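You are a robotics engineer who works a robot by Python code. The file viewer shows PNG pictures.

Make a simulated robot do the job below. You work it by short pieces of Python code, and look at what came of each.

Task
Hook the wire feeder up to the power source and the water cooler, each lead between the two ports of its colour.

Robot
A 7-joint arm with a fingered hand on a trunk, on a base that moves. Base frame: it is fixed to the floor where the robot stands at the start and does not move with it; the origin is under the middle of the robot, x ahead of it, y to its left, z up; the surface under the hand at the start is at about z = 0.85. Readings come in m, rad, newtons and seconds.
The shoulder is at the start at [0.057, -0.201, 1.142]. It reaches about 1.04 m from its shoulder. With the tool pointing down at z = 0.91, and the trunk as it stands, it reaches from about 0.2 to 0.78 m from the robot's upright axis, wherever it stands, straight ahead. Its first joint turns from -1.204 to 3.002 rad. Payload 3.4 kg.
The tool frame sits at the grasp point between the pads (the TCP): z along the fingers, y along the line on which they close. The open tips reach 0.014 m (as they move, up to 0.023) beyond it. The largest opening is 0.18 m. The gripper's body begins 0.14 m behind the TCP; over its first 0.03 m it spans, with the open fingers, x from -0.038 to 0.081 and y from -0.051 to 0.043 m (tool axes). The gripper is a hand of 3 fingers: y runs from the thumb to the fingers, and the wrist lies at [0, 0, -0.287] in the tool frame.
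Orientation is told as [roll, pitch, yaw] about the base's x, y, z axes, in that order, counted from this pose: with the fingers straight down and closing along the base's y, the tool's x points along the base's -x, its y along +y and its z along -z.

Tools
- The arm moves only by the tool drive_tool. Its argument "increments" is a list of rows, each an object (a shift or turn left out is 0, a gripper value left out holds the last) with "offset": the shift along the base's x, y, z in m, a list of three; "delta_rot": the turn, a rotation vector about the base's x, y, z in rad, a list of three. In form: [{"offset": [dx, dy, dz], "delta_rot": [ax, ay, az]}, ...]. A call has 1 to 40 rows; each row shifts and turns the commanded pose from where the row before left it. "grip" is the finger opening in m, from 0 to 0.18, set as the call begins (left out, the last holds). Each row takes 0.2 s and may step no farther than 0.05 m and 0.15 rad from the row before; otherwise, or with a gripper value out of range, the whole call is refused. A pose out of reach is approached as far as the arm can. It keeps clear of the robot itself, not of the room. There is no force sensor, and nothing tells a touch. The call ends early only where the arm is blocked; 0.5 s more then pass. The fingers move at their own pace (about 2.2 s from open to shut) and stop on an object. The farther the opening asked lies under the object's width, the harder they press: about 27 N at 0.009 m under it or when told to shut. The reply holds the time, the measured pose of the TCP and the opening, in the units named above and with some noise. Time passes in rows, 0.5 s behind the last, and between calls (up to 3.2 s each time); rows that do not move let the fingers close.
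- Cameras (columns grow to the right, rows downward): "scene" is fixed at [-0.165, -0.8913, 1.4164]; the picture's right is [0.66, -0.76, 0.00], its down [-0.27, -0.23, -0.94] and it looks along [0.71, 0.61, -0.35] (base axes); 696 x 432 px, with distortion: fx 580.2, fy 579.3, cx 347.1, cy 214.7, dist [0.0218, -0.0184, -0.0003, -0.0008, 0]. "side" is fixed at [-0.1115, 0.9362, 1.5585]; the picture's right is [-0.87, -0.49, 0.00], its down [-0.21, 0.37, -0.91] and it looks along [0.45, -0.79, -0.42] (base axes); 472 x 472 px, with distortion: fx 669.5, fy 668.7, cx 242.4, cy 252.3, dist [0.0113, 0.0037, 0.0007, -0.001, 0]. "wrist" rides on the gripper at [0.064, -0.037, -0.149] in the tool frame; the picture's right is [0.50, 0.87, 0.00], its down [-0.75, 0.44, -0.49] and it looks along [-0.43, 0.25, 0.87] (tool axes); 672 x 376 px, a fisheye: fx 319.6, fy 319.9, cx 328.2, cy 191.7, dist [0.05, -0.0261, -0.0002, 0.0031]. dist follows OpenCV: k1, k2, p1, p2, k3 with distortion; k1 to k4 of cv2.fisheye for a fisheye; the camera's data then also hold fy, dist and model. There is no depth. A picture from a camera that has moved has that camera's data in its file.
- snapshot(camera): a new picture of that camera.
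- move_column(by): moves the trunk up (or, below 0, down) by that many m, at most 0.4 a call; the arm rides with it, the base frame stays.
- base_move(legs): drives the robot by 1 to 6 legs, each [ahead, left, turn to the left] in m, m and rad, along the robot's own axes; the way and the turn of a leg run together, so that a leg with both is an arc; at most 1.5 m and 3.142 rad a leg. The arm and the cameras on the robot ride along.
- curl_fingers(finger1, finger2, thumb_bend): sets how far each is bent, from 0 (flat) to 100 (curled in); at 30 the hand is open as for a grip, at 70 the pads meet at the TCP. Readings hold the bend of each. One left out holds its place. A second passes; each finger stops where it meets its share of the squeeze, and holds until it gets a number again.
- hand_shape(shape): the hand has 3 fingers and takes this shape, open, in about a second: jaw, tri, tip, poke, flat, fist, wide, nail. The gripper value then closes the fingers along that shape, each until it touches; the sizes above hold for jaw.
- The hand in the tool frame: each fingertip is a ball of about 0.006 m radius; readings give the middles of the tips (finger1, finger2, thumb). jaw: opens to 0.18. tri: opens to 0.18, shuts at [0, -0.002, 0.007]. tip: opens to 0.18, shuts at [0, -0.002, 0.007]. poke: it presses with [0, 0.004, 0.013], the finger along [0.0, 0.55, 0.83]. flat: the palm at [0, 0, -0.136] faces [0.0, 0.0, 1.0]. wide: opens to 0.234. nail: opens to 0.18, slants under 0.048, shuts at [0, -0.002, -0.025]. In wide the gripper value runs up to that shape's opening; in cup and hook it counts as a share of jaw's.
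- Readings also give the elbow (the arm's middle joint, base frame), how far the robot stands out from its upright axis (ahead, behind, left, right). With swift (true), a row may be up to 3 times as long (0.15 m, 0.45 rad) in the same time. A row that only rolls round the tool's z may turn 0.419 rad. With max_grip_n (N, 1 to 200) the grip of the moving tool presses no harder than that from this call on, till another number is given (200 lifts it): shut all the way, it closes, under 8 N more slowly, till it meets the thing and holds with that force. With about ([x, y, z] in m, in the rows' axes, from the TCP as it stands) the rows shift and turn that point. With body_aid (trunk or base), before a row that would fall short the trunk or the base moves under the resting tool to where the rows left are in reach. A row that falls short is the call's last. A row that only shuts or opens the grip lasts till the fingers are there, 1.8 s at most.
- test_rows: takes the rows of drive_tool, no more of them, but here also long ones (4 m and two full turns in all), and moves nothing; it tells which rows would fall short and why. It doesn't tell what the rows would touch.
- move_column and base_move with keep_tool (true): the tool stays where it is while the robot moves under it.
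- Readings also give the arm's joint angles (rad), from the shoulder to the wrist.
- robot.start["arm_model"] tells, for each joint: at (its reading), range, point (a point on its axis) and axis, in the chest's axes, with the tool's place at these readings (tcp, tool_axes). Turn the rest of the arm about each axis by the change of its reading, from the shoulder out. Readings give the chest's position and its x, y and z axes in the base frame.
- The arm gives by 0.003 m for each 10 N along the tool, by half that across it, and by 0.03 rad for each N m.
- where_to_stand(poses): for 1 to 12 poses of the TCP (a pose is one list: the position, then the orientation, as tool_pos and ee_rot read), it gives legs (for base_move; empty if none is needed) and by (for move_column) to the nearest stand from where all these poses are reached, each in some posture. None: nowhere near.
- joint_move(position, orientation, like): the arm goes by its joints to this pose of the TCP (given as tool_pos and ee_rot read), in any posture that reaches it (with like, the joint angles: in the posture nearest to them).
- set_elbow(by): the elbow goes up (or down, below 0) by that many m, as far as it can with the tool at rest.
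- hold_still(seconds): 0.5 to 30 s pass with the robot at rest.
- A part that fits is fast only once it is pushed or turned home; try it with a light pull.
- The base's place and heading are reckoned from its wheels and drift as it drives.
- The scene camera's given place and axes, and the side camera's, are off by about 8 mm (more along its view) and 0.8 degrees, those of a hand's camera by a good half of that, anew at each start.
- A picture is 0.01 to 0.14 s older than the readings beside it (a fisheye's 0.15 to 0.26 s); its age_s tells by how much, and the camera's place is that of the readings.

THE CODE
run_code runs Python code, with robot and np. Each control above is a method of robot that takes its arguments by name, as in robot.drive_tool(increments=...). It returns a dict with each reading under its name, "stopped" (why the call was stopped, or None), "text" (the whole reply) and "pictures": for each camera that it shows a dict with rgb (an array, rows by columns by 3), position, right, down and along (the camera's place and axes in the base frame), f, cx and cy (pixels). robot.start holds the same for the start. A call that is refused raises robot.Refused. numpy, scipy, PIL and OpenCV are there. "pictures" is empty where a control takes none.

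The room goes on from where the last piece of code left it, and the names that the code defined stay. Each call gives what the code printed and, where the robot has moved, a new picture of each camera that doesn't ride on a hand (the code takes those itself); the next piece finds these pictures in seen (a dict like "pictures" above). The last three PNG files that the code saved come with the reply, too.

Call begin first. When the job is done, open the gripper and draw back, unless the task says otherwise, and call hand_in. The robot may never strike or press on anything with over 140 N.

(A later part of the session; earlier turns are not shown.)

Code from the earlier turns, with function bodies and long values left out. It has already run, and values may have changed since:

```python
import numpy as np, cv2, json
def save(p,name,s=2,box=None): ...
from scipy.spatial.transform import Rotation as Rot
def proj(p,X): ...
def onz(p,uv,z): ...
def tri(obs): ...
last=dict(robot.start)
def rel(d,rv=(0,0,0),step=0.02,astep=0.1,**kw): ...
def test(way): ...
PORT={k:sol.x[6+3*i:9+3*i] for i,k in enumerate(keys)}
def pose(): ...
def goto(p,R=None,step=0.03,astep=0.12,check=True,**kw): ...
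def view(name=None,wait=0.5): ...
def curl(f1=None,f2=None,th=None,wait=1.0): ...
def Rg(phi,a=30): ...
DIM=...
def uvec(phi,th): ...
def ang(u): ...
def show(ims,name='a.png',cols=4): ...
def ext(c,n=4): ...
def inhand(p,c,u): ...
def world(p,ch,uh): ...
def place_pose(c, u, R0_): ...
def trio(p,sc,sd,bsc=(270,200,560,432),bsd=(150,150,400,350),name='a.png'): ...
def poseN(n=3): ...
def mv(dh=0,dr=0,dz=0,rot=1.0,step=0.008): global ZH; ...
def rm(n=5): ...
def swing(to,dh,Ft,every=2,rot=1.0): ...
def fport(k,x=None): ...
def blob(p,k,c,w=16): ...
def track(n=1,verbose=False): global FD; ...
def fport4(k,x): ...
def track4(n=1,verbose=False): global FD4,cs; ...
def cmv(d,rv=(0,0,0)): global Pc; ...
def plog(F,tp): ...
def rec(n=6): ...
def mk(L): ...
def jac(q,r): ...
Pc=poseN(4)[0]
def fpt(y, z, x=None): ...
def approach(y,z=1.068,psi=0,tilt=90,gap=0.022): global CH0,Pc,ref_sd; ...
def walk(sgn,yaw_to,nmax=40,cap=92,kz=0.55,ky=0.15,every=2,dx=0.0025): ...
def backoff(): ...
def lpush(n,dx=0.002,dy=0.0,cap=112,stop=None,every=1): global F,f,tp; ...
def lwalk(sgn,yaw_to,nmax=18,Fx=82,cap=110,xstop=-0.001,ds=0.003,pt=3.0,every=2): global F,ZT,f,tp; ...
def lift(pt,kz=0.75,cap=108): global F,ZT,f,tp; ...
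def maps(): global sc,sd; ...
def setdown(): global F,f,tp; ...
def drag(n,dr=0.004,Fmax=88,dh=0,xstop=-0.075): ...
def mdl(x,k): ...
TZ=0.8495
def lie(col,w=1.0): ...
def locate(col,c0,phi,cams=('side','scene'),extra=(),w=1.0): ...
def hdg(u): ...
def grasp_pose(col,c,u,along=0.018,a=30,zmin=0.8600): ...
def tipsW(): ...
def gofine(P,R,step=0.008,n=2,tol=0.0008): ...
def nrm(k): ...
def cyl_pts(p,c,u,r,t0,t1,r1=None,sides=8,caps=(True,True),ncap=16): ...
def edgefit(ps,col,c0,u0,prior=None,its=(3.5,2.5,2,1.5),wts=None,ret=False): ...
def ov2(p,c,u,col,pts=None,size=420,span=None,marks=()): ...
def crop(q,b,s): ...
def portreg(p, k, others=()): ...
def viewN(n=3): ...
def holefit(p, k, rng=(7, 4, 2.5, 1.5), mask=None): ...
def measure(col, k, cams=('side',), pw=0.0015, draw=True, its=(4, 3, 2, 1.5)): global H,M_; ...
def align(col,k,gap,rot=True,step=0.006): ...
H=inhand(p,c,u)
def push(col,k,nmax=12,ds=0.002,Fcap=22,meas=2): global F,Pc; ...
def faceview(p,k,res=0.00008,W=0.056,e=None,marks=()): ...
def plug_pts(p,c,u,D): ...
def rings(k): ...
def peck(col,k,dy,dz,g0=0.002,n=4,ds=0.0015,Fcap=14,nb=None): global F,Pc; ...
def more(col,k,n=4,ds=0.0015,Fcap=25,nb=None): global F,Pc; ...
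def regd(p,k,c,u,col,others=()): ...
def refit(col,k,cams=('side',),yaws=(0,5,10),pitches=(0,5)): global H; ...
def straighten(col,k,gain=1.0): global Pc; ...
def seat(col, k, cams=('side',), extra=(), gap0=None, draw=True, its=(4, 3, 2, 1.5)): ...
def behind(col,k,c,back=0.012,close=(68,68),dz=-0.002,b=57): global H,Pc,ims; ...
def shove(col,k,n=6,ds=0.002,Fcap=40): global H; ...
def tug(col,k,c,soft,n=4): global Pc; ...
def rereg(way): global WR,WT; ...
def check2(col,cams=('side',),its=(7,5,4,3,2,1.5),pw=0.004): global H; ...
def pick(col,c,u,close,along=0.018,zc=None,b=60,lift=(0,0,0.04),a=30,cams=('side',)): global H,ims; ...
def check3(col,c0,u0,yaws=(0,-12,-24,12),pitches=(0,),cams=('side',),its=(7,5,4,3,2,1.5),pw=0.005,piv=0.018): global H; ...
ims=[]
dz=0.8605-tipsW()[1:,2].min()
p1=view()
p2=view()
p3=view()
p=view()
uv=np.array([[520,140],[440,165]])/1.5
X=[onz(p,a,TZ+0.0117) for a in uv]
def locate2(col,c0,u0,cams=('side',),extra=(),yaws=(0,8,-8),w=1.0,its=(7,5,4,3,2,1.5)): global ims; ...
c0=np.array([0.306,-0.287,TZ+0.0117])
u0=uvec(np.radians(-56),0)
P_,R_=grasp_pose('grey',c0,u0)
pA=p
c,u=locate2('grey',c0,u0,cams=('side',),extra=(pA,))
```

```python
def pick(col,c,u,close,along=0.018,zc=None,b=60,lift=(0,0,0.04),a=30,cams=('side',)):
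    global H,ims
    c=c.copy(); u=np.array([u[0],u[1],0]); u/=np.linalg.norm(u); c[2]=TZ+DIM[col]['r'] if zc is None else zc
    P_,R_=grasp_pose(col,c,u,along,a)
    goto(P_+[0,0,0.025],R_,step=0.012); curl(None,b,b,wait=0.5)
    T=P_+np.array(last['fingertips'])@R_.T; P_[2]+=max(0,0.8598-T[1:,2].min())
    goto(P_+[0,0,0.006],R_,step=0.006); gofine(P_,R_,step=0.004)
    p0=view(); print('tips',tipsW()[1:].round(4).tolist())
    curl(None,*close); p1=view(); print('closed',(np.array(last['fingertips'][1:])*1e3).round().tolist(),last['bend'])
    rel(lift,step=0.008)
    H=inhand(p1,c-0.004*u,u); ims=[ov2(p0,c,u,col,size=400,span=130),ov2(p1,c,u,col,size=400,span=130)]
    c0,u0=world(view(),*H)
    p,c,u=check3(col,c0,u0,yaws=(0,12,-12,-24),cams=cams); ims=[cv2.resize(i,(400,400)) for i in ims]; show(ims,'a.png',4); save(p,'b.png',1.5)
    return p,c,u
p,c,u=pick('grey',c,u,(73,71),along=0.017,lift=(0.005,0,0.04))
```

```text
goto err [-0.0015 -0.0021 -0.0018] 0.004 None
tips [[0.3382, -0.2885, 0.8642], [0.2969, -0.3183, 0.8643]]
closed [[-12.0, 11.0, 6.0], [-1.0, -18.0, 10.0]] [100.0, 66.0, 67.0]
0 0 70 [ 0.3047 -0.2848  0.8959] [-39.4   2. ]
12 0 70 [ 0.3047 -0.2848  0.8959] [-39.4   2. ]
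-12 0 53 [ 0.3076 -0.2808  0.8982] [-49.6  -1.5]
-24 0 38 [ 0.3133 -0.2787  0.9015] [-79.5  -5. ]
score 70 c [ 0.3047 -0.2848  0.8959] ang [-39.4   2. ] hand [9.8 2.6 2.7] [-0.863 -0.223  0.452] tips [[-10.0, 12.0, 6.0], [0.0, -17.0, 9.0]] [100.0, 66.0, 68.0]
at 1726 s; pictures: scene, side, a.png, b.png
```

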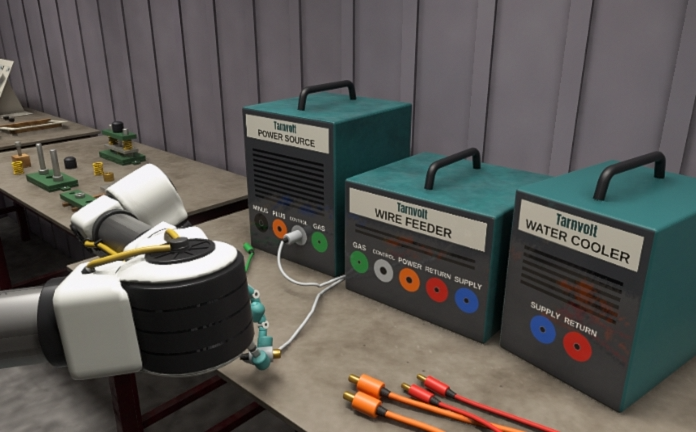

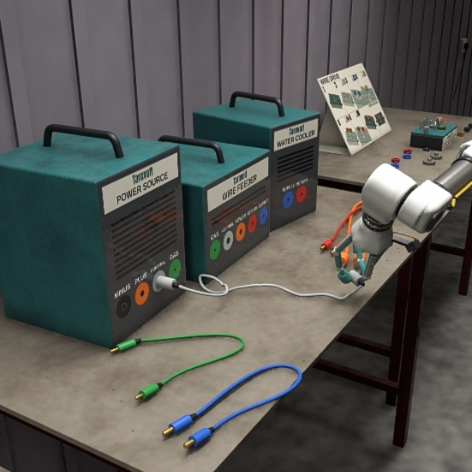

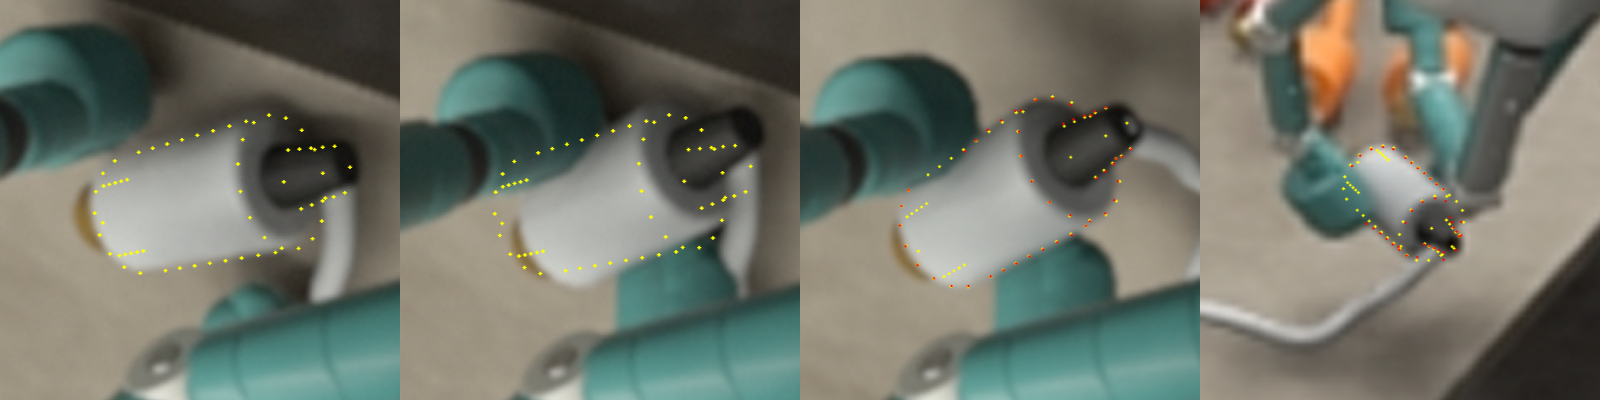

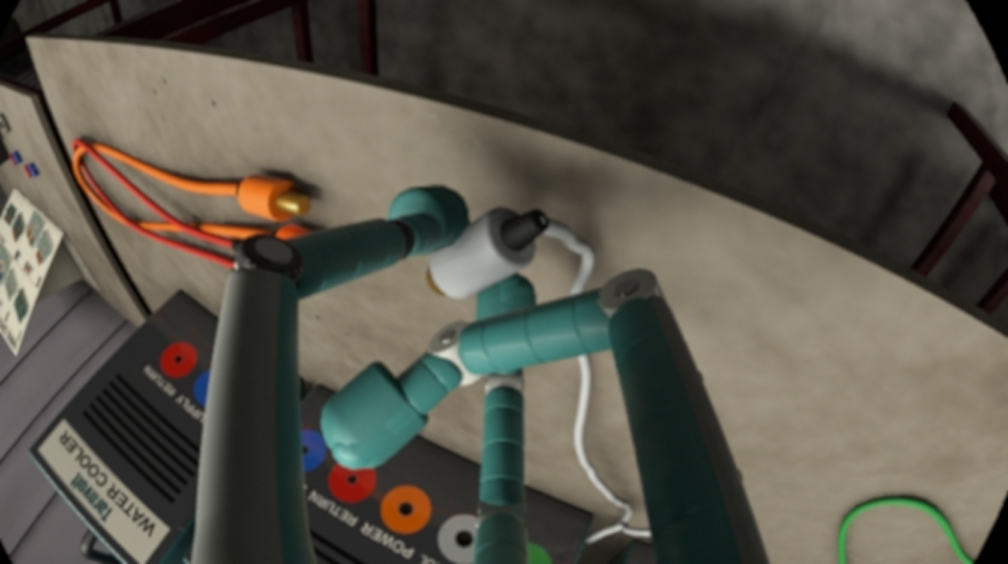

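```python
col,k='grey','wf_ctl'; D=DIM[col]; n=nrm(k)
P_,R_=place_pose(PORT[k]-n*(D['L']+D['pL']+0.035),n,Rg(-13,30)); print(P_,test([(P_,R_)]))
tp,tR=pose()
goto([0.36,-0.32,0.945],Rg(-45,30),step=0.015,astep=0.08)
goto([0.46,-0.32,0.945],Rg(-25,30),step=0.015,astep=0.08)
ims=[]; c0,u0=world(view(),*H); p,c,u=check3(col,c0,u0,yaws=(0,10,-10))
P_,R_=place_pose(PORT[k]-n*(D['L']+D['pL']+0.035),n,Rg(-13,30))
goto(P_,R_,step=0.012,astep=0.08)
ims=[]; measure(col,k); show(ims,'a.png',4); save(M_['p'],'b.png',1.5)
```

```text
[ 0.5582 -0.2887  0.9308] every row is in reach
fingertips at the last pose, as now bent (base frame): [[0.564, -0.29, 1.013], [0.567, -0.275, 0.926], [0.567, -0.306, 0.925]]
0 0 75 [ 0.4491 -0.3182  0.9387] [-9.5 -1.8]
10 0 75 [ 0.4491 -0.3182  0.9387] [-9.5 -1.8]
-10 0 76 [ 0.449  -0.3182  0.9387] [-9.6 -1.9]
score 76 c [ 0.449  -0.3182  0.9387] ang [-9.6 -1.9] hand [10.8  1.4 -0.4] [-0.843 -0.18   0.506] tips [[-10.0, 12.0, 6.0], [0.0, -17.0, 9.0]] [100.0, 67.0, 68.0]
gap 34.6 dy -0.3 dz 0.9 yaw -0.4 pitch 1.2 | hand [11.2  1.3 -0.9] off [ 0.3 -1.5 -0. ] [([-1.6, -1.4], 35), ([-0.3, 0.1], 2)]
at 1733 s; pictures: scene, side, a.png, b.png
```

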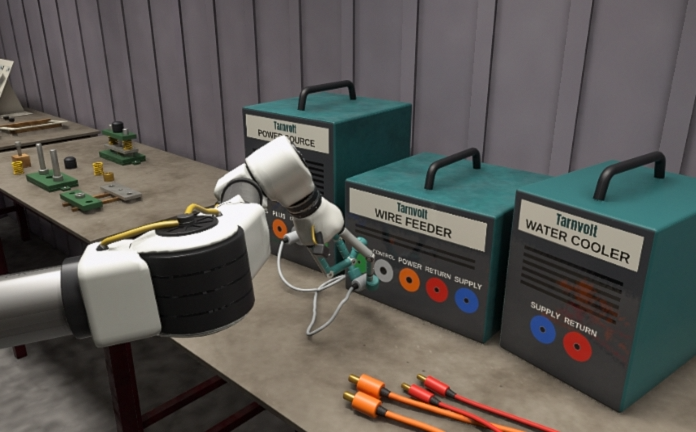

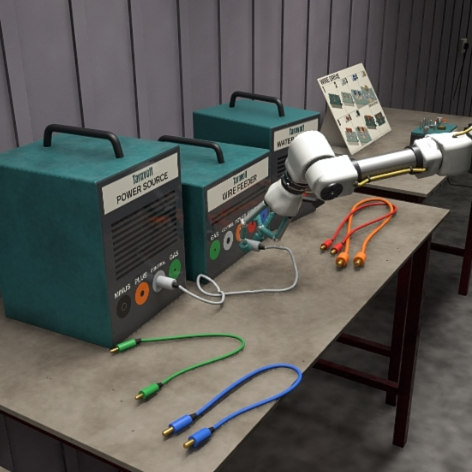

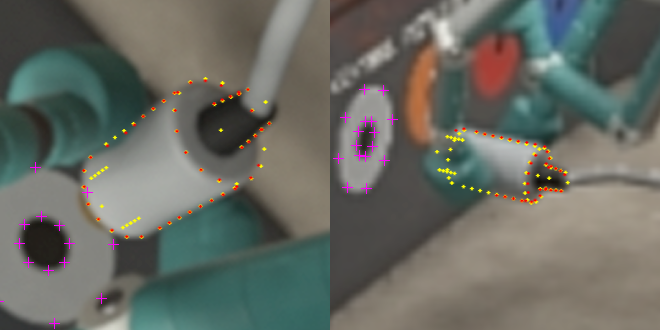

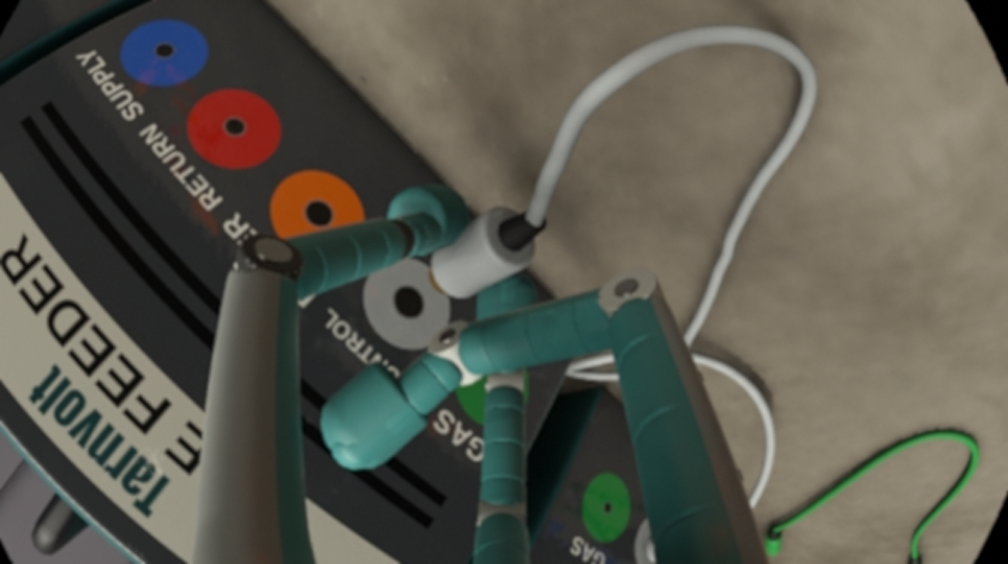

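```python
ims=[]
align(col,k,0.015); measure(col,k)
align(col,k,0.007); measure(col,k)
show(ims,'a.png',4); save(M_['p'],'b.png',1.5)
```

```text
gap 15.8 dy 0.5 dz 0.9 yaw 0.1 pitch 0.1 | hand [11.5  1.3 -1. ] off [-0.  -0.1 -0. ] [([-0.1, -0.1], 26), ([-0.3, 0.1], 2)]
gap 6.4 dy -0.2 dz 0.7 yaw -0.1 pitch 0.6 | hand [11.3  1.4 -0.5] off [-0.3  1.2 -0.1] [([1.7, 1.0], 19), ([-0.3, 0.1], 1)]
at 1736 s; pictures: scene, side, a.png, b.png
```

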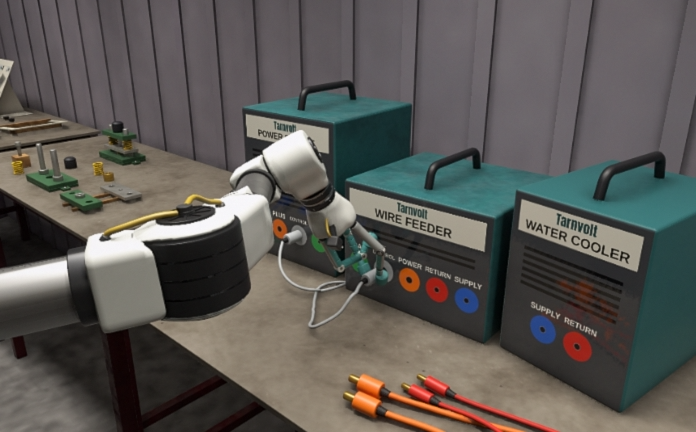

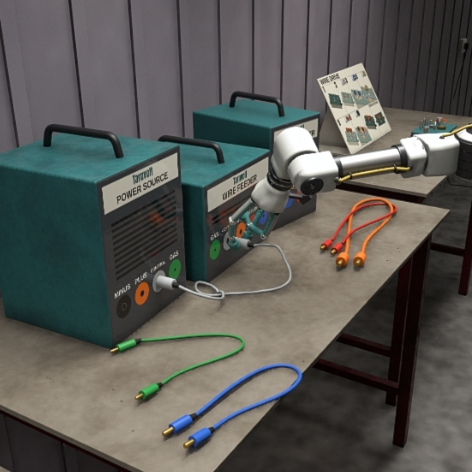

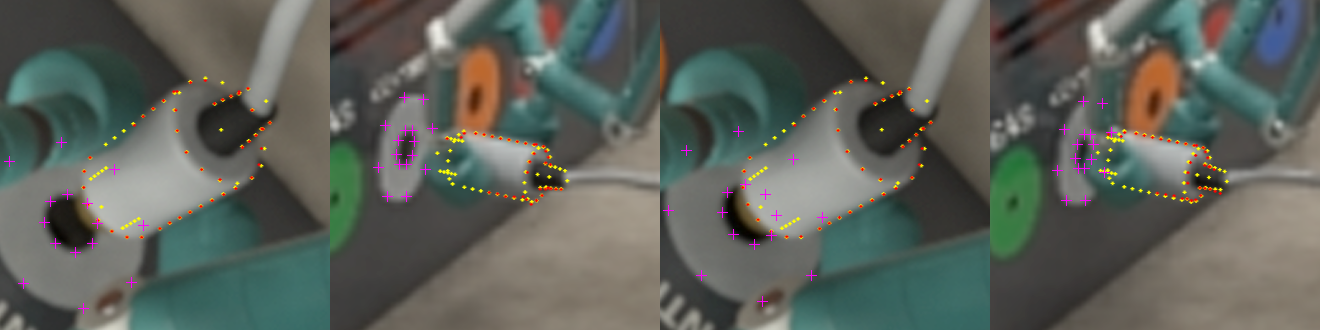

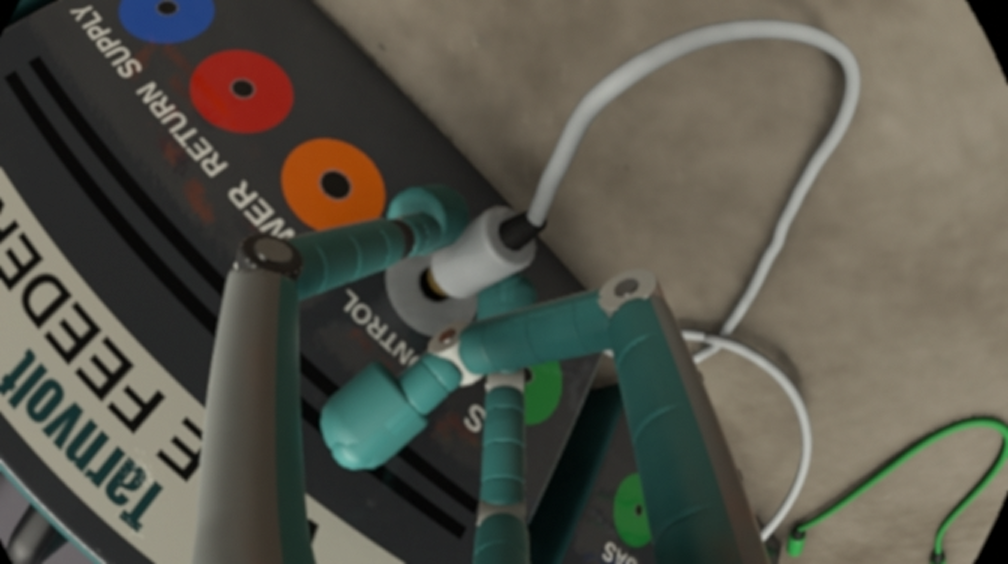

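```python
out=peck(col,k,dy=-0.0002,dz=0.001,n=6,nb='wf_pow'); show(out,'a.png',3)
```

```text
cmd 1.5 moved 0.7 lag [ 0.8 -0.3 -0.1] F [ 4. -2.  1.] [[-10, 12, 6], [0, -17, 9]] [1.271 0.25 ]
cmd 3.0 moved 2.4 lag [ 0.6  0.1 -0.8] F [ 2.  1. -3.] [[-10, 12, 6], [0, -17, 9]] [0.6544 0.0978]
cmd 4.5 moved 3.9 lag [0.6 0.2 0.1] F [3. 1. 1.] [[-9, 12, 6], [0, -17, 9]] [ 1.7586 -0.7176]
cmd 6.0 moved 5.2 lag [ 0.9 -0.7 -0.7] F [ 4. -4. -1.] [[-7, 11, 6], [0, -18, 10]] [1.7443 1.216 ]
cmd 7.5 moved 6.9 lag [0.6 1.4 0. ] F [4. 9. 0.] [[-7, 12, 6], [0, -18, 10]] [ 0.907 -0.117]
cmd 9.0 moved 8.5 lag [ 0.4  2.4 -0.2] F [ 3. 16. -1.] [[-7, 13, 5], [0, -18, 10]] [0.0925 0.3074]
at 1744 s; pictures: scene, side, a.png
```

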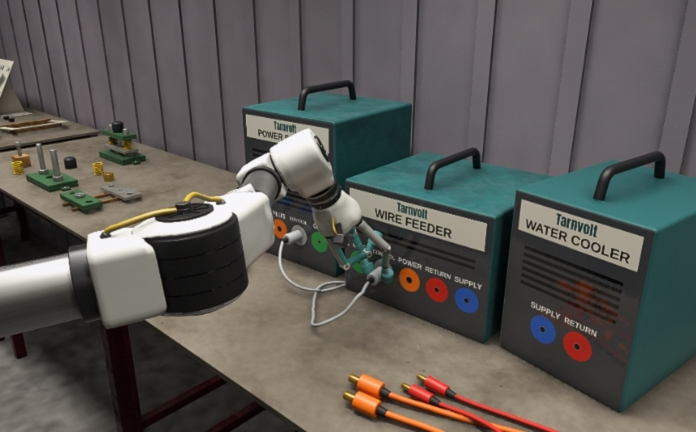

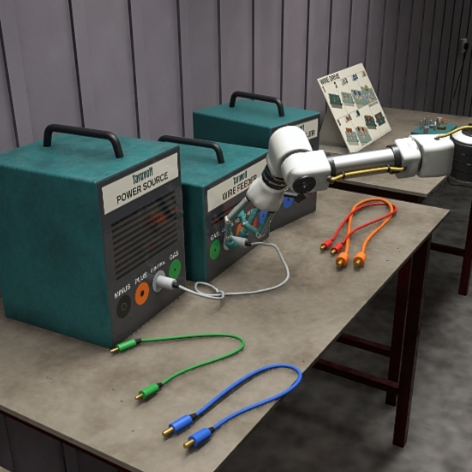

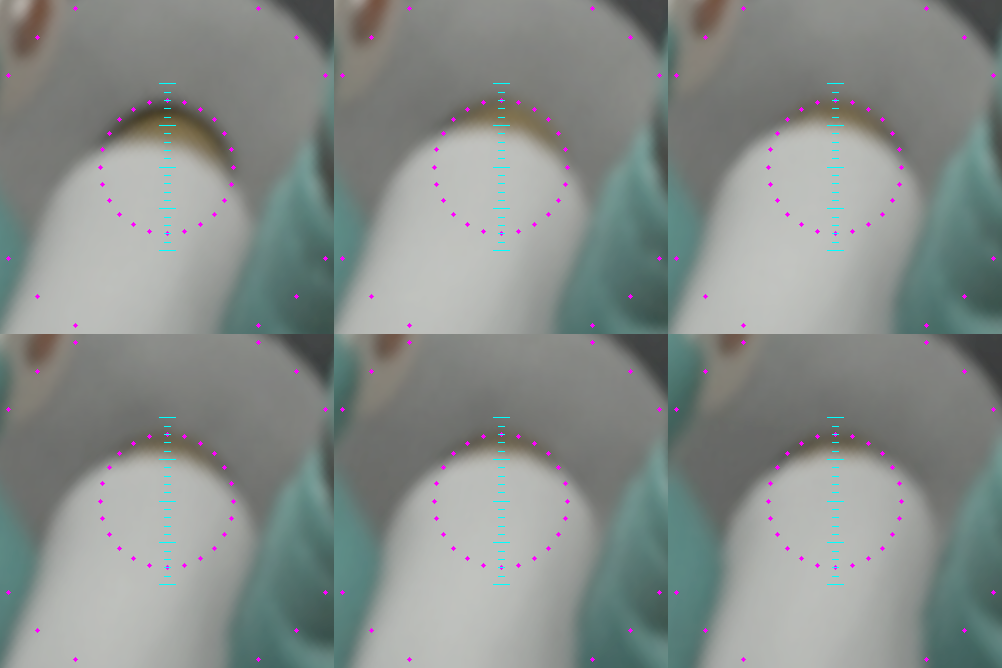

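```python
ims=[]; c0,u0=world(view(),*H); p,c,u=check3(col,c0-n*0.003,u0,yaws=(0,6,12),pitches=(0,))
ims=[]; measure(col,k,pw=0.003); show([cv2.resize(i,(600,600)) for i in ims],'a.png',4); save(M_['p'],'b.png',1.5)
```

```text
0 0 67 [ 0.5891 -0.2947  0.9225] [8.1 2.5]
6 0 67 [ 0.5891 -0.2947  0.9225] [8.1 2.5]
12 0 67 [ 0.5891 -0.2947  0.9225] [8.1 2.5]
score 67 c [ 0.5891 -0.2947  0.9225] ang [8.1 2.5] hand [14.8 -1.3 -0.2] [-0.897 -0.074  0.436] tips [[-7.0, 13.0, 5.0], [0.0, -18.0, 10.0]] [100.0, 68.0, 68.0]
gap -2.7 dy 0.2 dz 1.1 yaw 7.2 pitch 2.5 | hand [15.1 -1.4 -0.8] off [0.  0.2 0.1] [([0.1, 0.2], -40), ([-0.4, 0.1], 1)]
at 1746 s; pictures: scene, side, a.png, b.png
```

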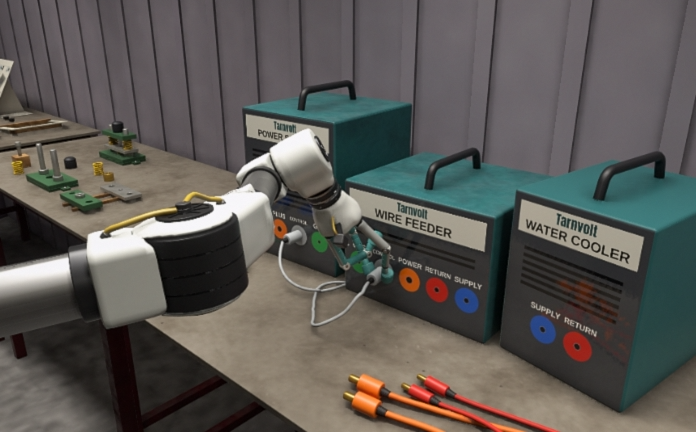

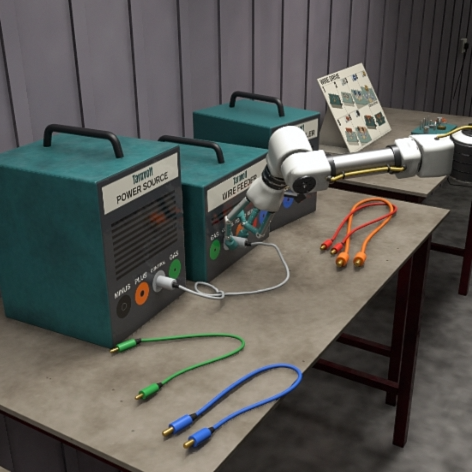

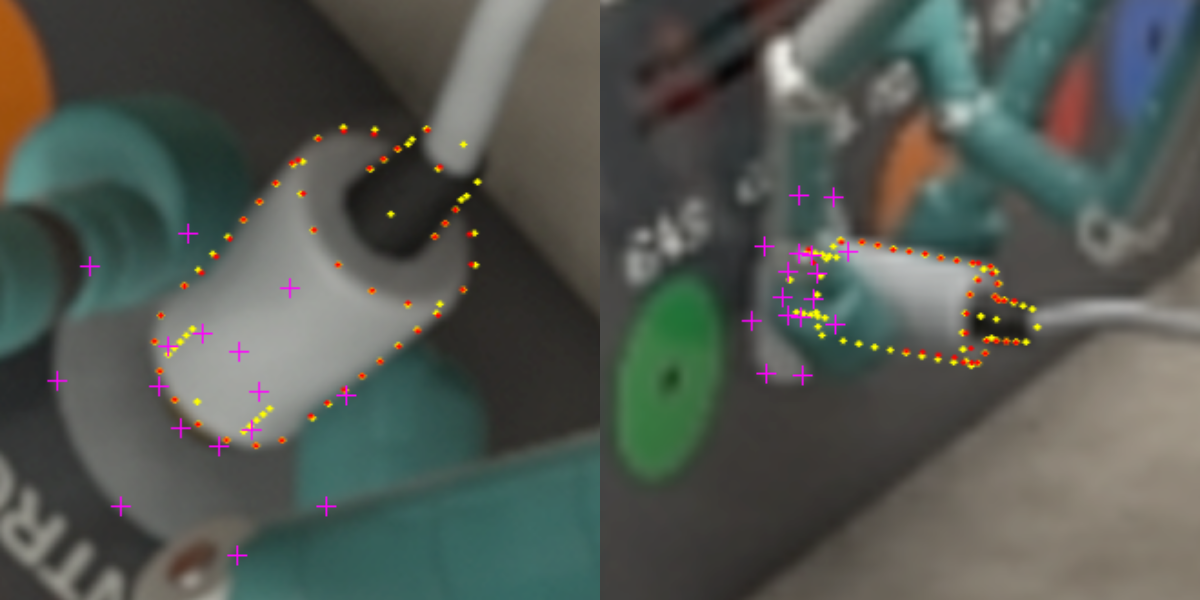

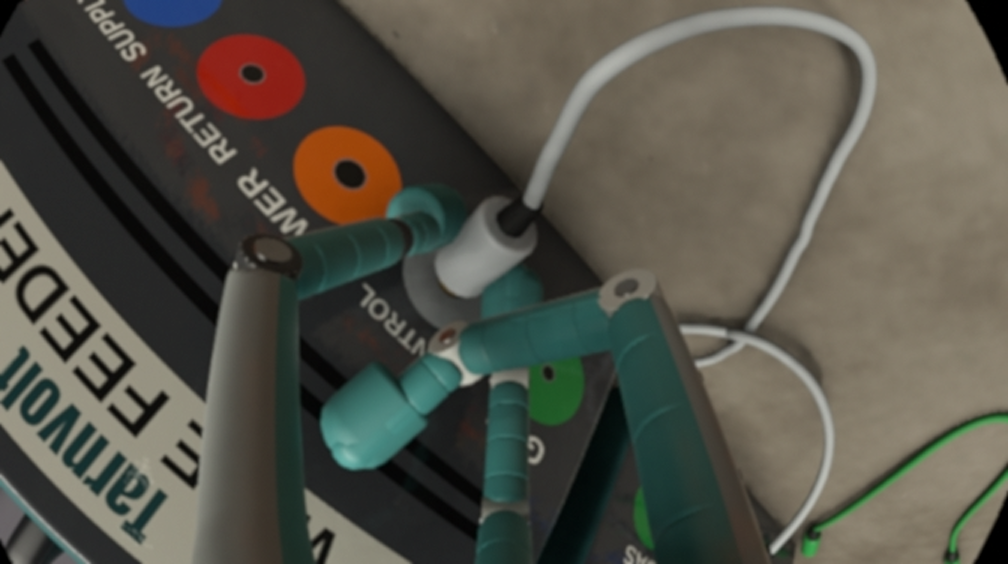

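```python
F=straighten(col,k); print(F.round()); ims=[]; measure(col,k,pw=0.003)
out=more(col,k,n=2,nb='wf_pow'); measure(col,k,pw=0.003); show(ims+[cv2.resize(o,(330,330)) for o in out],'a.png',4)
```

```text
[ 3. 17. -6.]
gap -3.6 dy 0.7 dz 1.5 yaw 0.5 pitch -0.2 | hand [14.5 -1.5  0.3] off [-0.1 -0.7 -0.2] [([-0.6, -1.0], -39), ([-0.4, 0.0], 1)]
lag [ 1.7  2.3 -1.3] F [ 9. 16. -4.] [[-7, 13, 5], [0, -19, 10]] [-0.4752 -1.0743]
lag [1.  2.7 1.1] F [ 8. 18.  4.] [[-5, 12, 5], [0, -19, 10]] [ 0.5649 -1.1027]
gap -4.9 dy -0.0 dz 0.8 yaw 0.7 pitch 0.0 | hand [15.7 -1.9 -1.3] off [-0.4 -0.2 -0.6] [([0.5, -1.2], -41), ([-0.4, 0.1], 1)]
at 1750 s; pictures: scene, side, a.png
```

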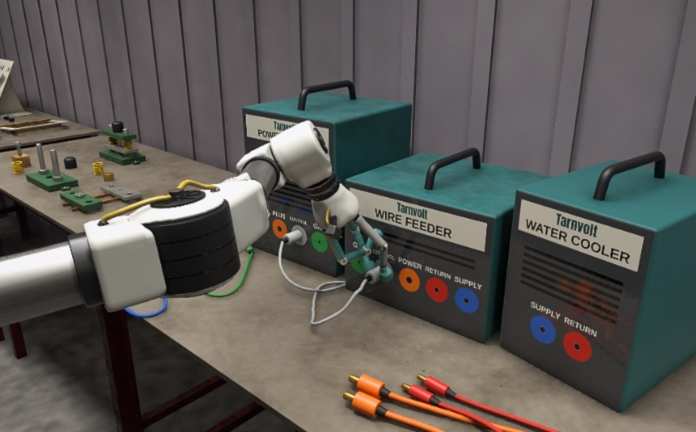

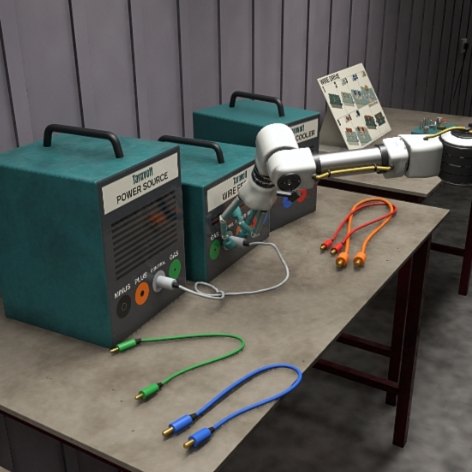

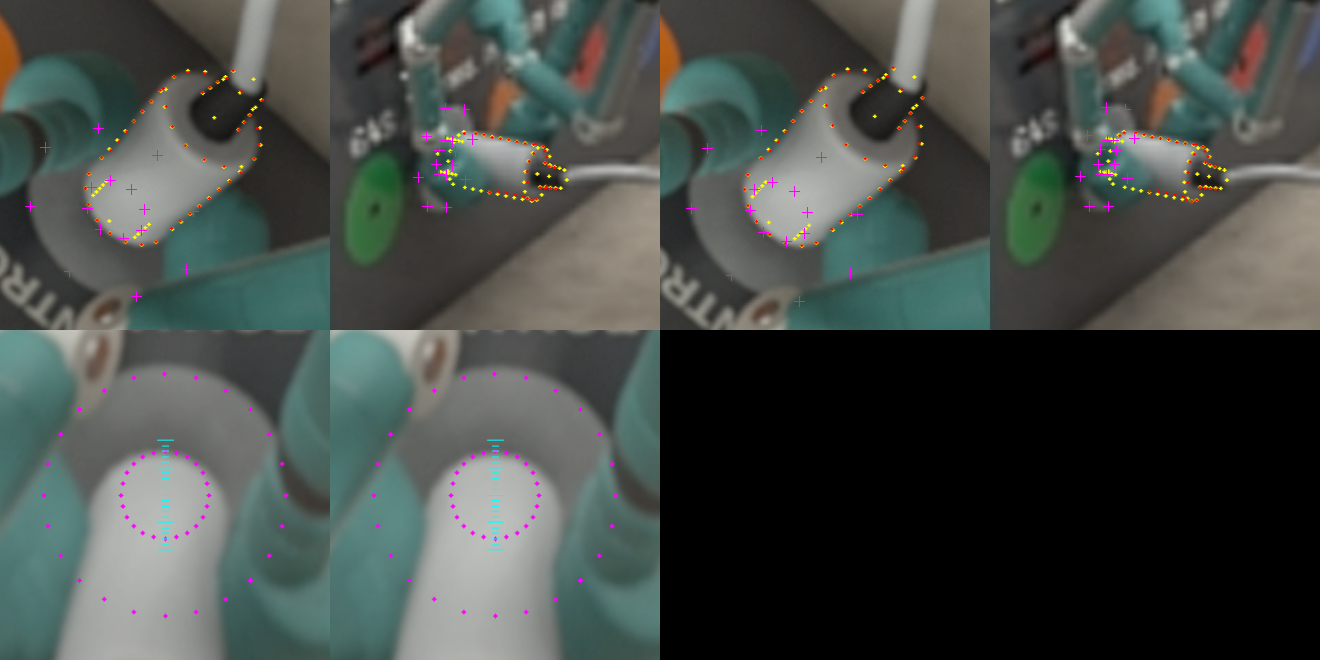

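```python
tp0=poseN(4)[0]; F,tp=cmv(np.array([0,-0.002,0])); tp=poseN(4)[0]; print(((tp-tp0)*1e3).round(1),((Pc-tp)*1e3).round(1),(np.array(last['fingertips'][1:])*1e3).round())
ims=[]; measure(col,k,pw=0.003)
sd=ext('side',5); sc=ext('scene',5)
show([cv2.resize(crop(sd,(200,190,290,280),1),(640,640),interpolation=cv2.INTER_CUBIC),cv2.resize(crop(sc,(320,210,410,300),1),(640,640),interpolation=cv2.INTER_CUBIC)],'a.png',2); save(M_['p'],'b.png',1.5); print(tipsW())
```

```text
[-0.  -0.1 -0. ] [1.  0.8 1.1] [[ -5.  12.   5.]
 [  0. -19.  10.]]
gap -4.5 dy 0.2 dz 1.1 yaw 1.4 pitch -0.0 | hand [15.7 -2.  -1.2] off [-0.4  0.5 -0.4] [([1.3, -0.1], -38), ([-0.4, 0.1], 1)]
[[ 0.6098 -0.286   1.0123]
 [ 0.6095 -0.2732  0.9238]
 [ 0.6101 -0.3049  0.9249]]
at 1750 s; pictures: scene, side, a.png, b.png
```

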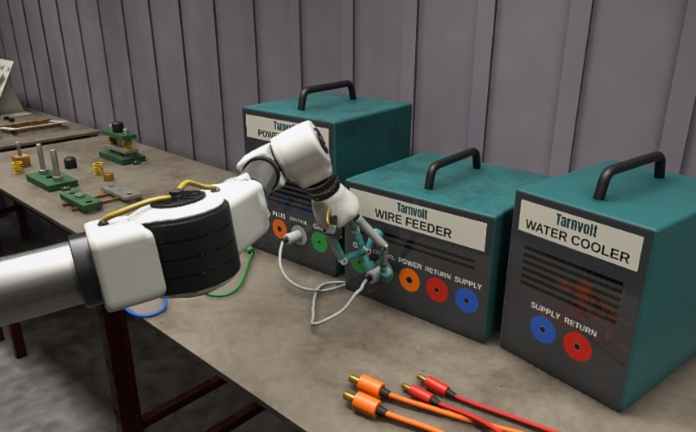

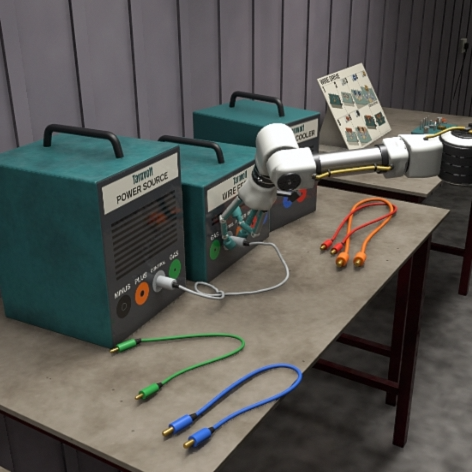

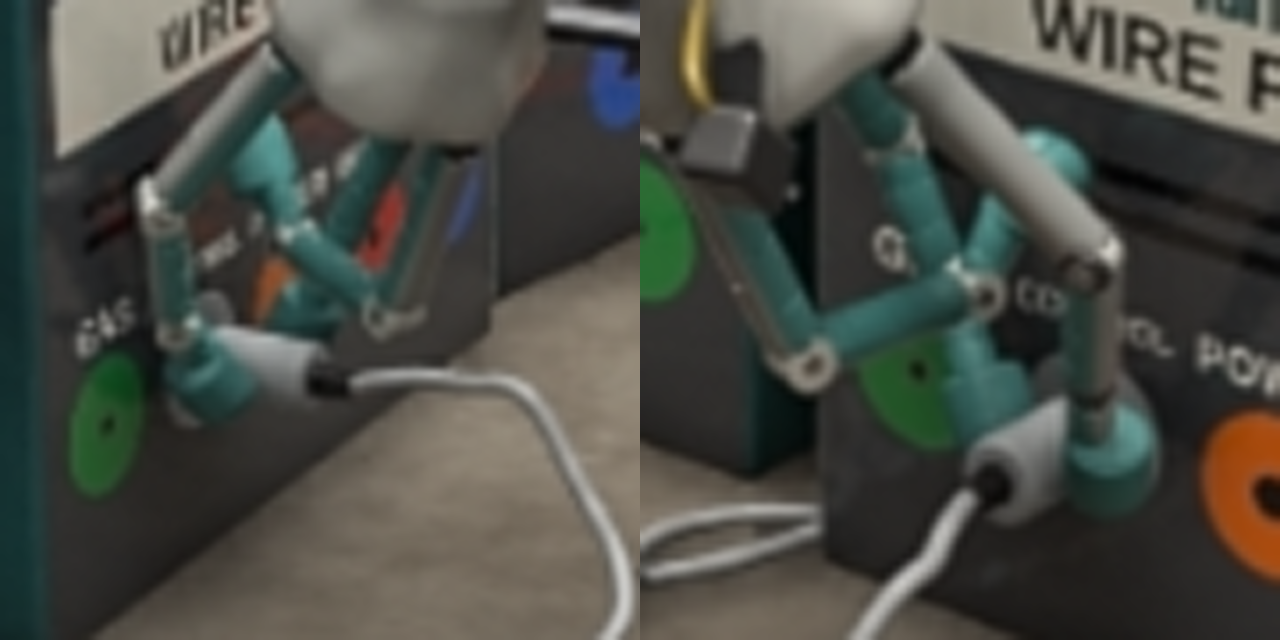

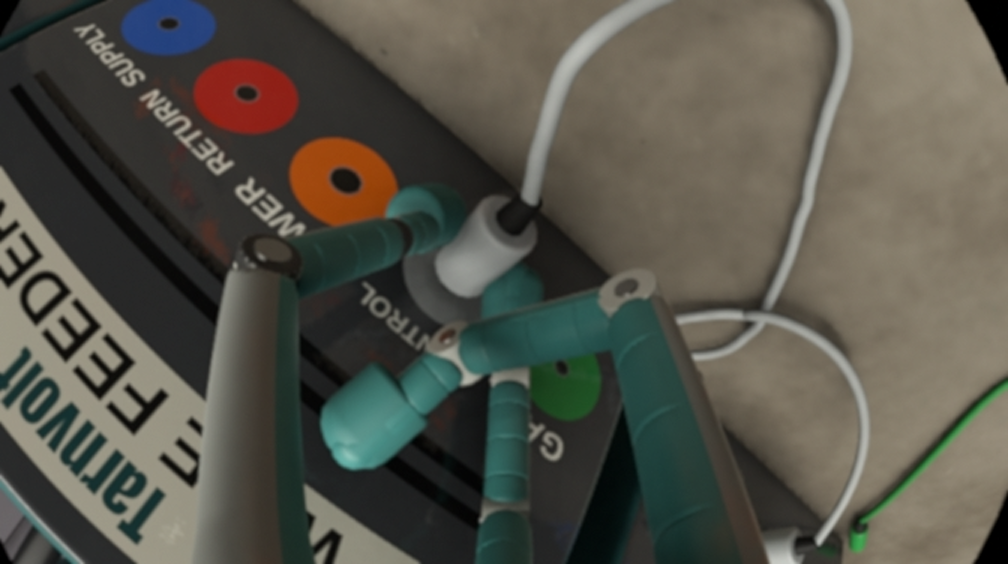

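```python
f=640/90
def S(x,y): return np.array([200+(x+0.5)/f-0.5,190+(y+0.5)/f-0.5])
def C(x,y): return np.array([320+(x-640+0.5)/f-0.5,210+(y+0.5)/f-0.5])
p=M_['p']
for nm,a,b in (('f2 upper',S(158,203),C(895,145)),('f2 lower',S(180,335),C(955,320)),('thumb knuckle',None,None),('f1 mid',S(290,235),C(975,285))):
    if a is None: continue
    print(nm,tri([(sd,a),(sc,b)]))
print(tri([(sc,C(1092,268)),(p,np.array([268,256])/1.5)]), tri([(sd,S(180,335)),(p,np.array([510,378])/1.5)]), tri([(sd,S(158,203)),(p,np.array([505,512])/1.5)]))
```

```text
f2 upper (array([ 0.6154, -0.2341,  1.0006]), [0.2, 0.2])
f2 lower (array([ 0.6195, -0.2508,  0.9504]), [0.6, 0.7])
f1 mid (array([ 0.5942, -0.2787,  0.9789]), [0.2, 0.3])
(array([ 0.5767, -0.3298,  1.0035]), [1.0, 5.6]) (array([ 0.6202, -0.2511,  0.9509]), [1.0, 4.2]) (array([ 0.615 , -0.2339,  0.9998]), [0.5, 2.5])
at 1750 s; pictures: none, as the robot has not moved
```

```python
def about(piv,rv,d=(0,0,0)):
    tp=poseN(3)[0]; rv=np.array(rv,float); dR=Rot.from_rotvec(rv).as_matrix()
    return cmv(dR@(tp-piv)+piv-tp+np.array(d),rv)
ims=[]
for i in range(2):
    piv=tipsW()[1:].mean(0); c,u=M_['c'],M_['u']
    F,tp=about(piv,[0,0,np.radians(4)],n*0.0005); p=view(); H=inhand(p,c,u)
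    print(F.round(),(np.array(last['fingertips'][1:])*1e3).round().tolist()); measure(col,k,pw=0.003)
show(ims,'a.png',4)
```

```text
[12. 11.  1.] [[-6.0, 12.0, 5.0], [0.0, -19.0, 10.0]]
gap -5.3 dy 0.4 dz 1.2 yaw 3.8 pitch -0.0 | hand [15.  -1.3  0. ] off [-0.5  0.2 -0.6] [([1.0, -0.7], -37), ([-0.4, 0.0], 1)]
[ 8. 13. -2.] [[-6.0, 12.0, 5.0], [-0.0, -18.0, 10.0]]
gap -5.5 dy 0.0 dz 1.1 yaw 4.8 pitch -0.7 | hand [15.1 -0.4 -1.1] off [-0.1  0.8  0.1] [([0.9, 0.9], -46), ([-0.4, 0.1], 1)]
at 1754 s; pictures: scene, side, a.png
```

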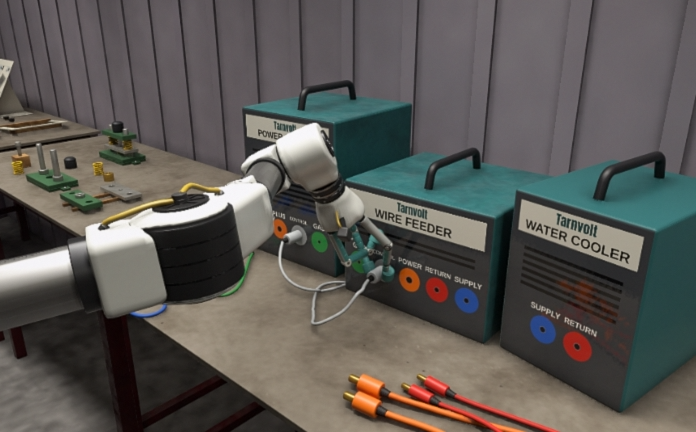

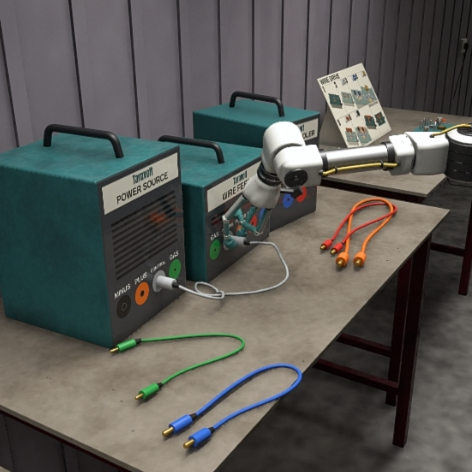

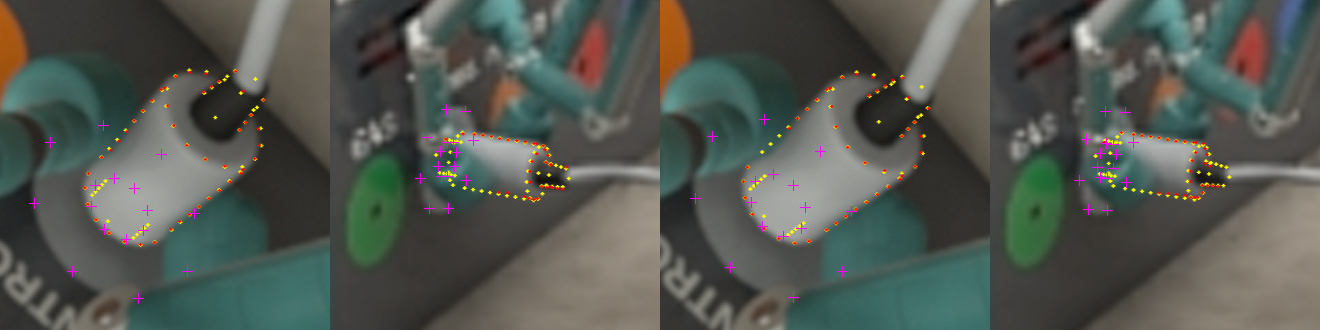

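```python
ims=[]
for d in ([0,0.0025,0],n*0.0015,n*0.0015):
    c,u=M_['c'],M_['u']; F,tp=cmv(np.array(d,float)); p=view(); H=inhand(p,c,u)
    print(F.round(),(np.array(last['fingertips'][1:])*1e3).round().tolist()); measure(col,k,pw=0.003)
show(ims,'a.png',4)
```

```text
[ 7. 27. -2.] [[-6.0, 12.0, 5.0], [-0.0, -18.0, 11.0]]
gap -5.5 dy 0.1 dz 0.9 yaw 5.0 pitch -0.8 | hand [15.2 -1.  -1.2] off [0.4 0.9 0.7] [([0.1, 2.1], -43), ([-0.4, 0.1], 1)]
[14. 29.  0.] [[-5.0, 12.0, 5.0], [-0.0, -18.0, 11.0]]
gap -5.6 dy 0.3 dz 0.9 yaw 5.3 pitch -0.5 | hand [16.1 -1.1 -1.2] off [-0.2  0.1 -0.2] [([0.4, -0.1], -40), ([-0.4, 0.0], 1)]
[21. 29.  2.] [[-5.0, 12.0, 5.0], [-0.0, -18.0, 11.0]]
gap -5.5 dy 0.4 dz 1.2 yaw 5.2 pitch -0.3 | hand [16.6 -1.  -1.3] off [-0.5 -0.6 -0.7] [([0.3, -1.7], -43), ([-0.4, 0.1], 1)]
at 1758 s; pictures: scene, side, a.png
```

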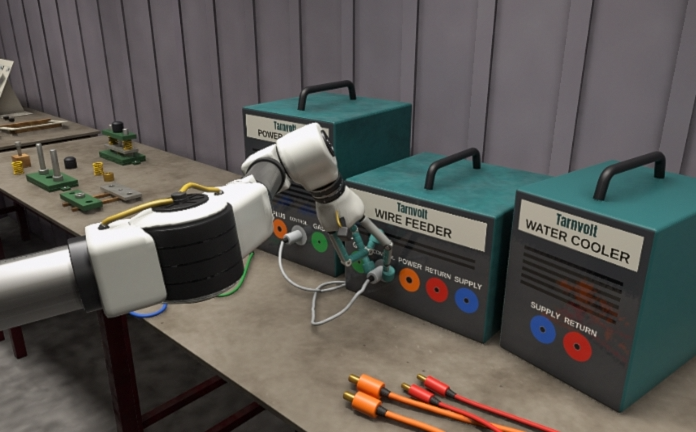

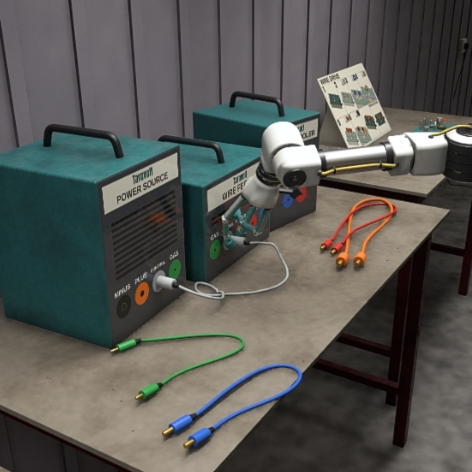

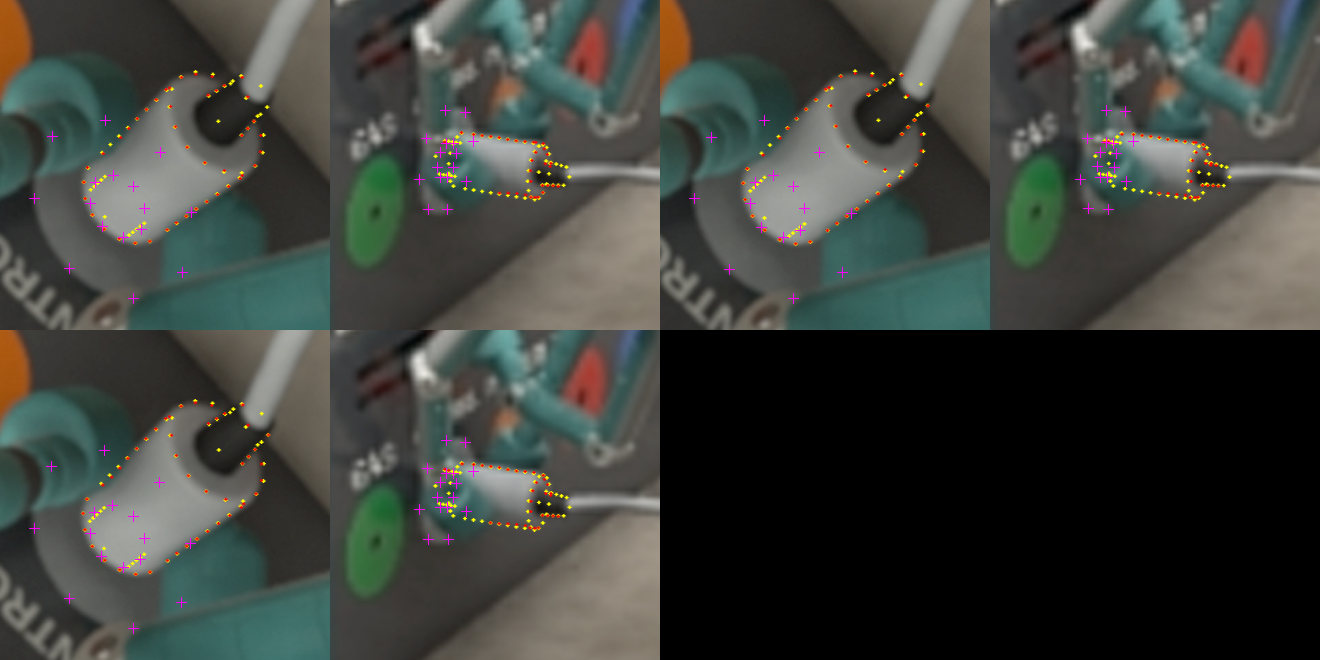

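```python
tp=poseN(4)[0]; F,tp=cmv((tp-Pc)*np.array([0.7,0.8,1])); print(F.round())
curl(None,63,63); p1=view(); rel(-n*0.004,step=0.004); curl(None,59,59,wait=0.5); p2=view()
rel([-0.012,0,0.035],step=0.008)
c,u,g=seat(col,k,gap0=0.005); show([crop(q,(230,90,430,250),3) for q in (p1,p2)],'b.png',2)
```

```text
[ 9.  5. -3.]
wf_ctl body to face 6.7 mm, yaw -1.1 pitch -2.3 [([-0.1, -0.2], 17), ([-0.4, 0.0], 1)]
at 1768 s; pictures: scene, side, a.png, b.png
```

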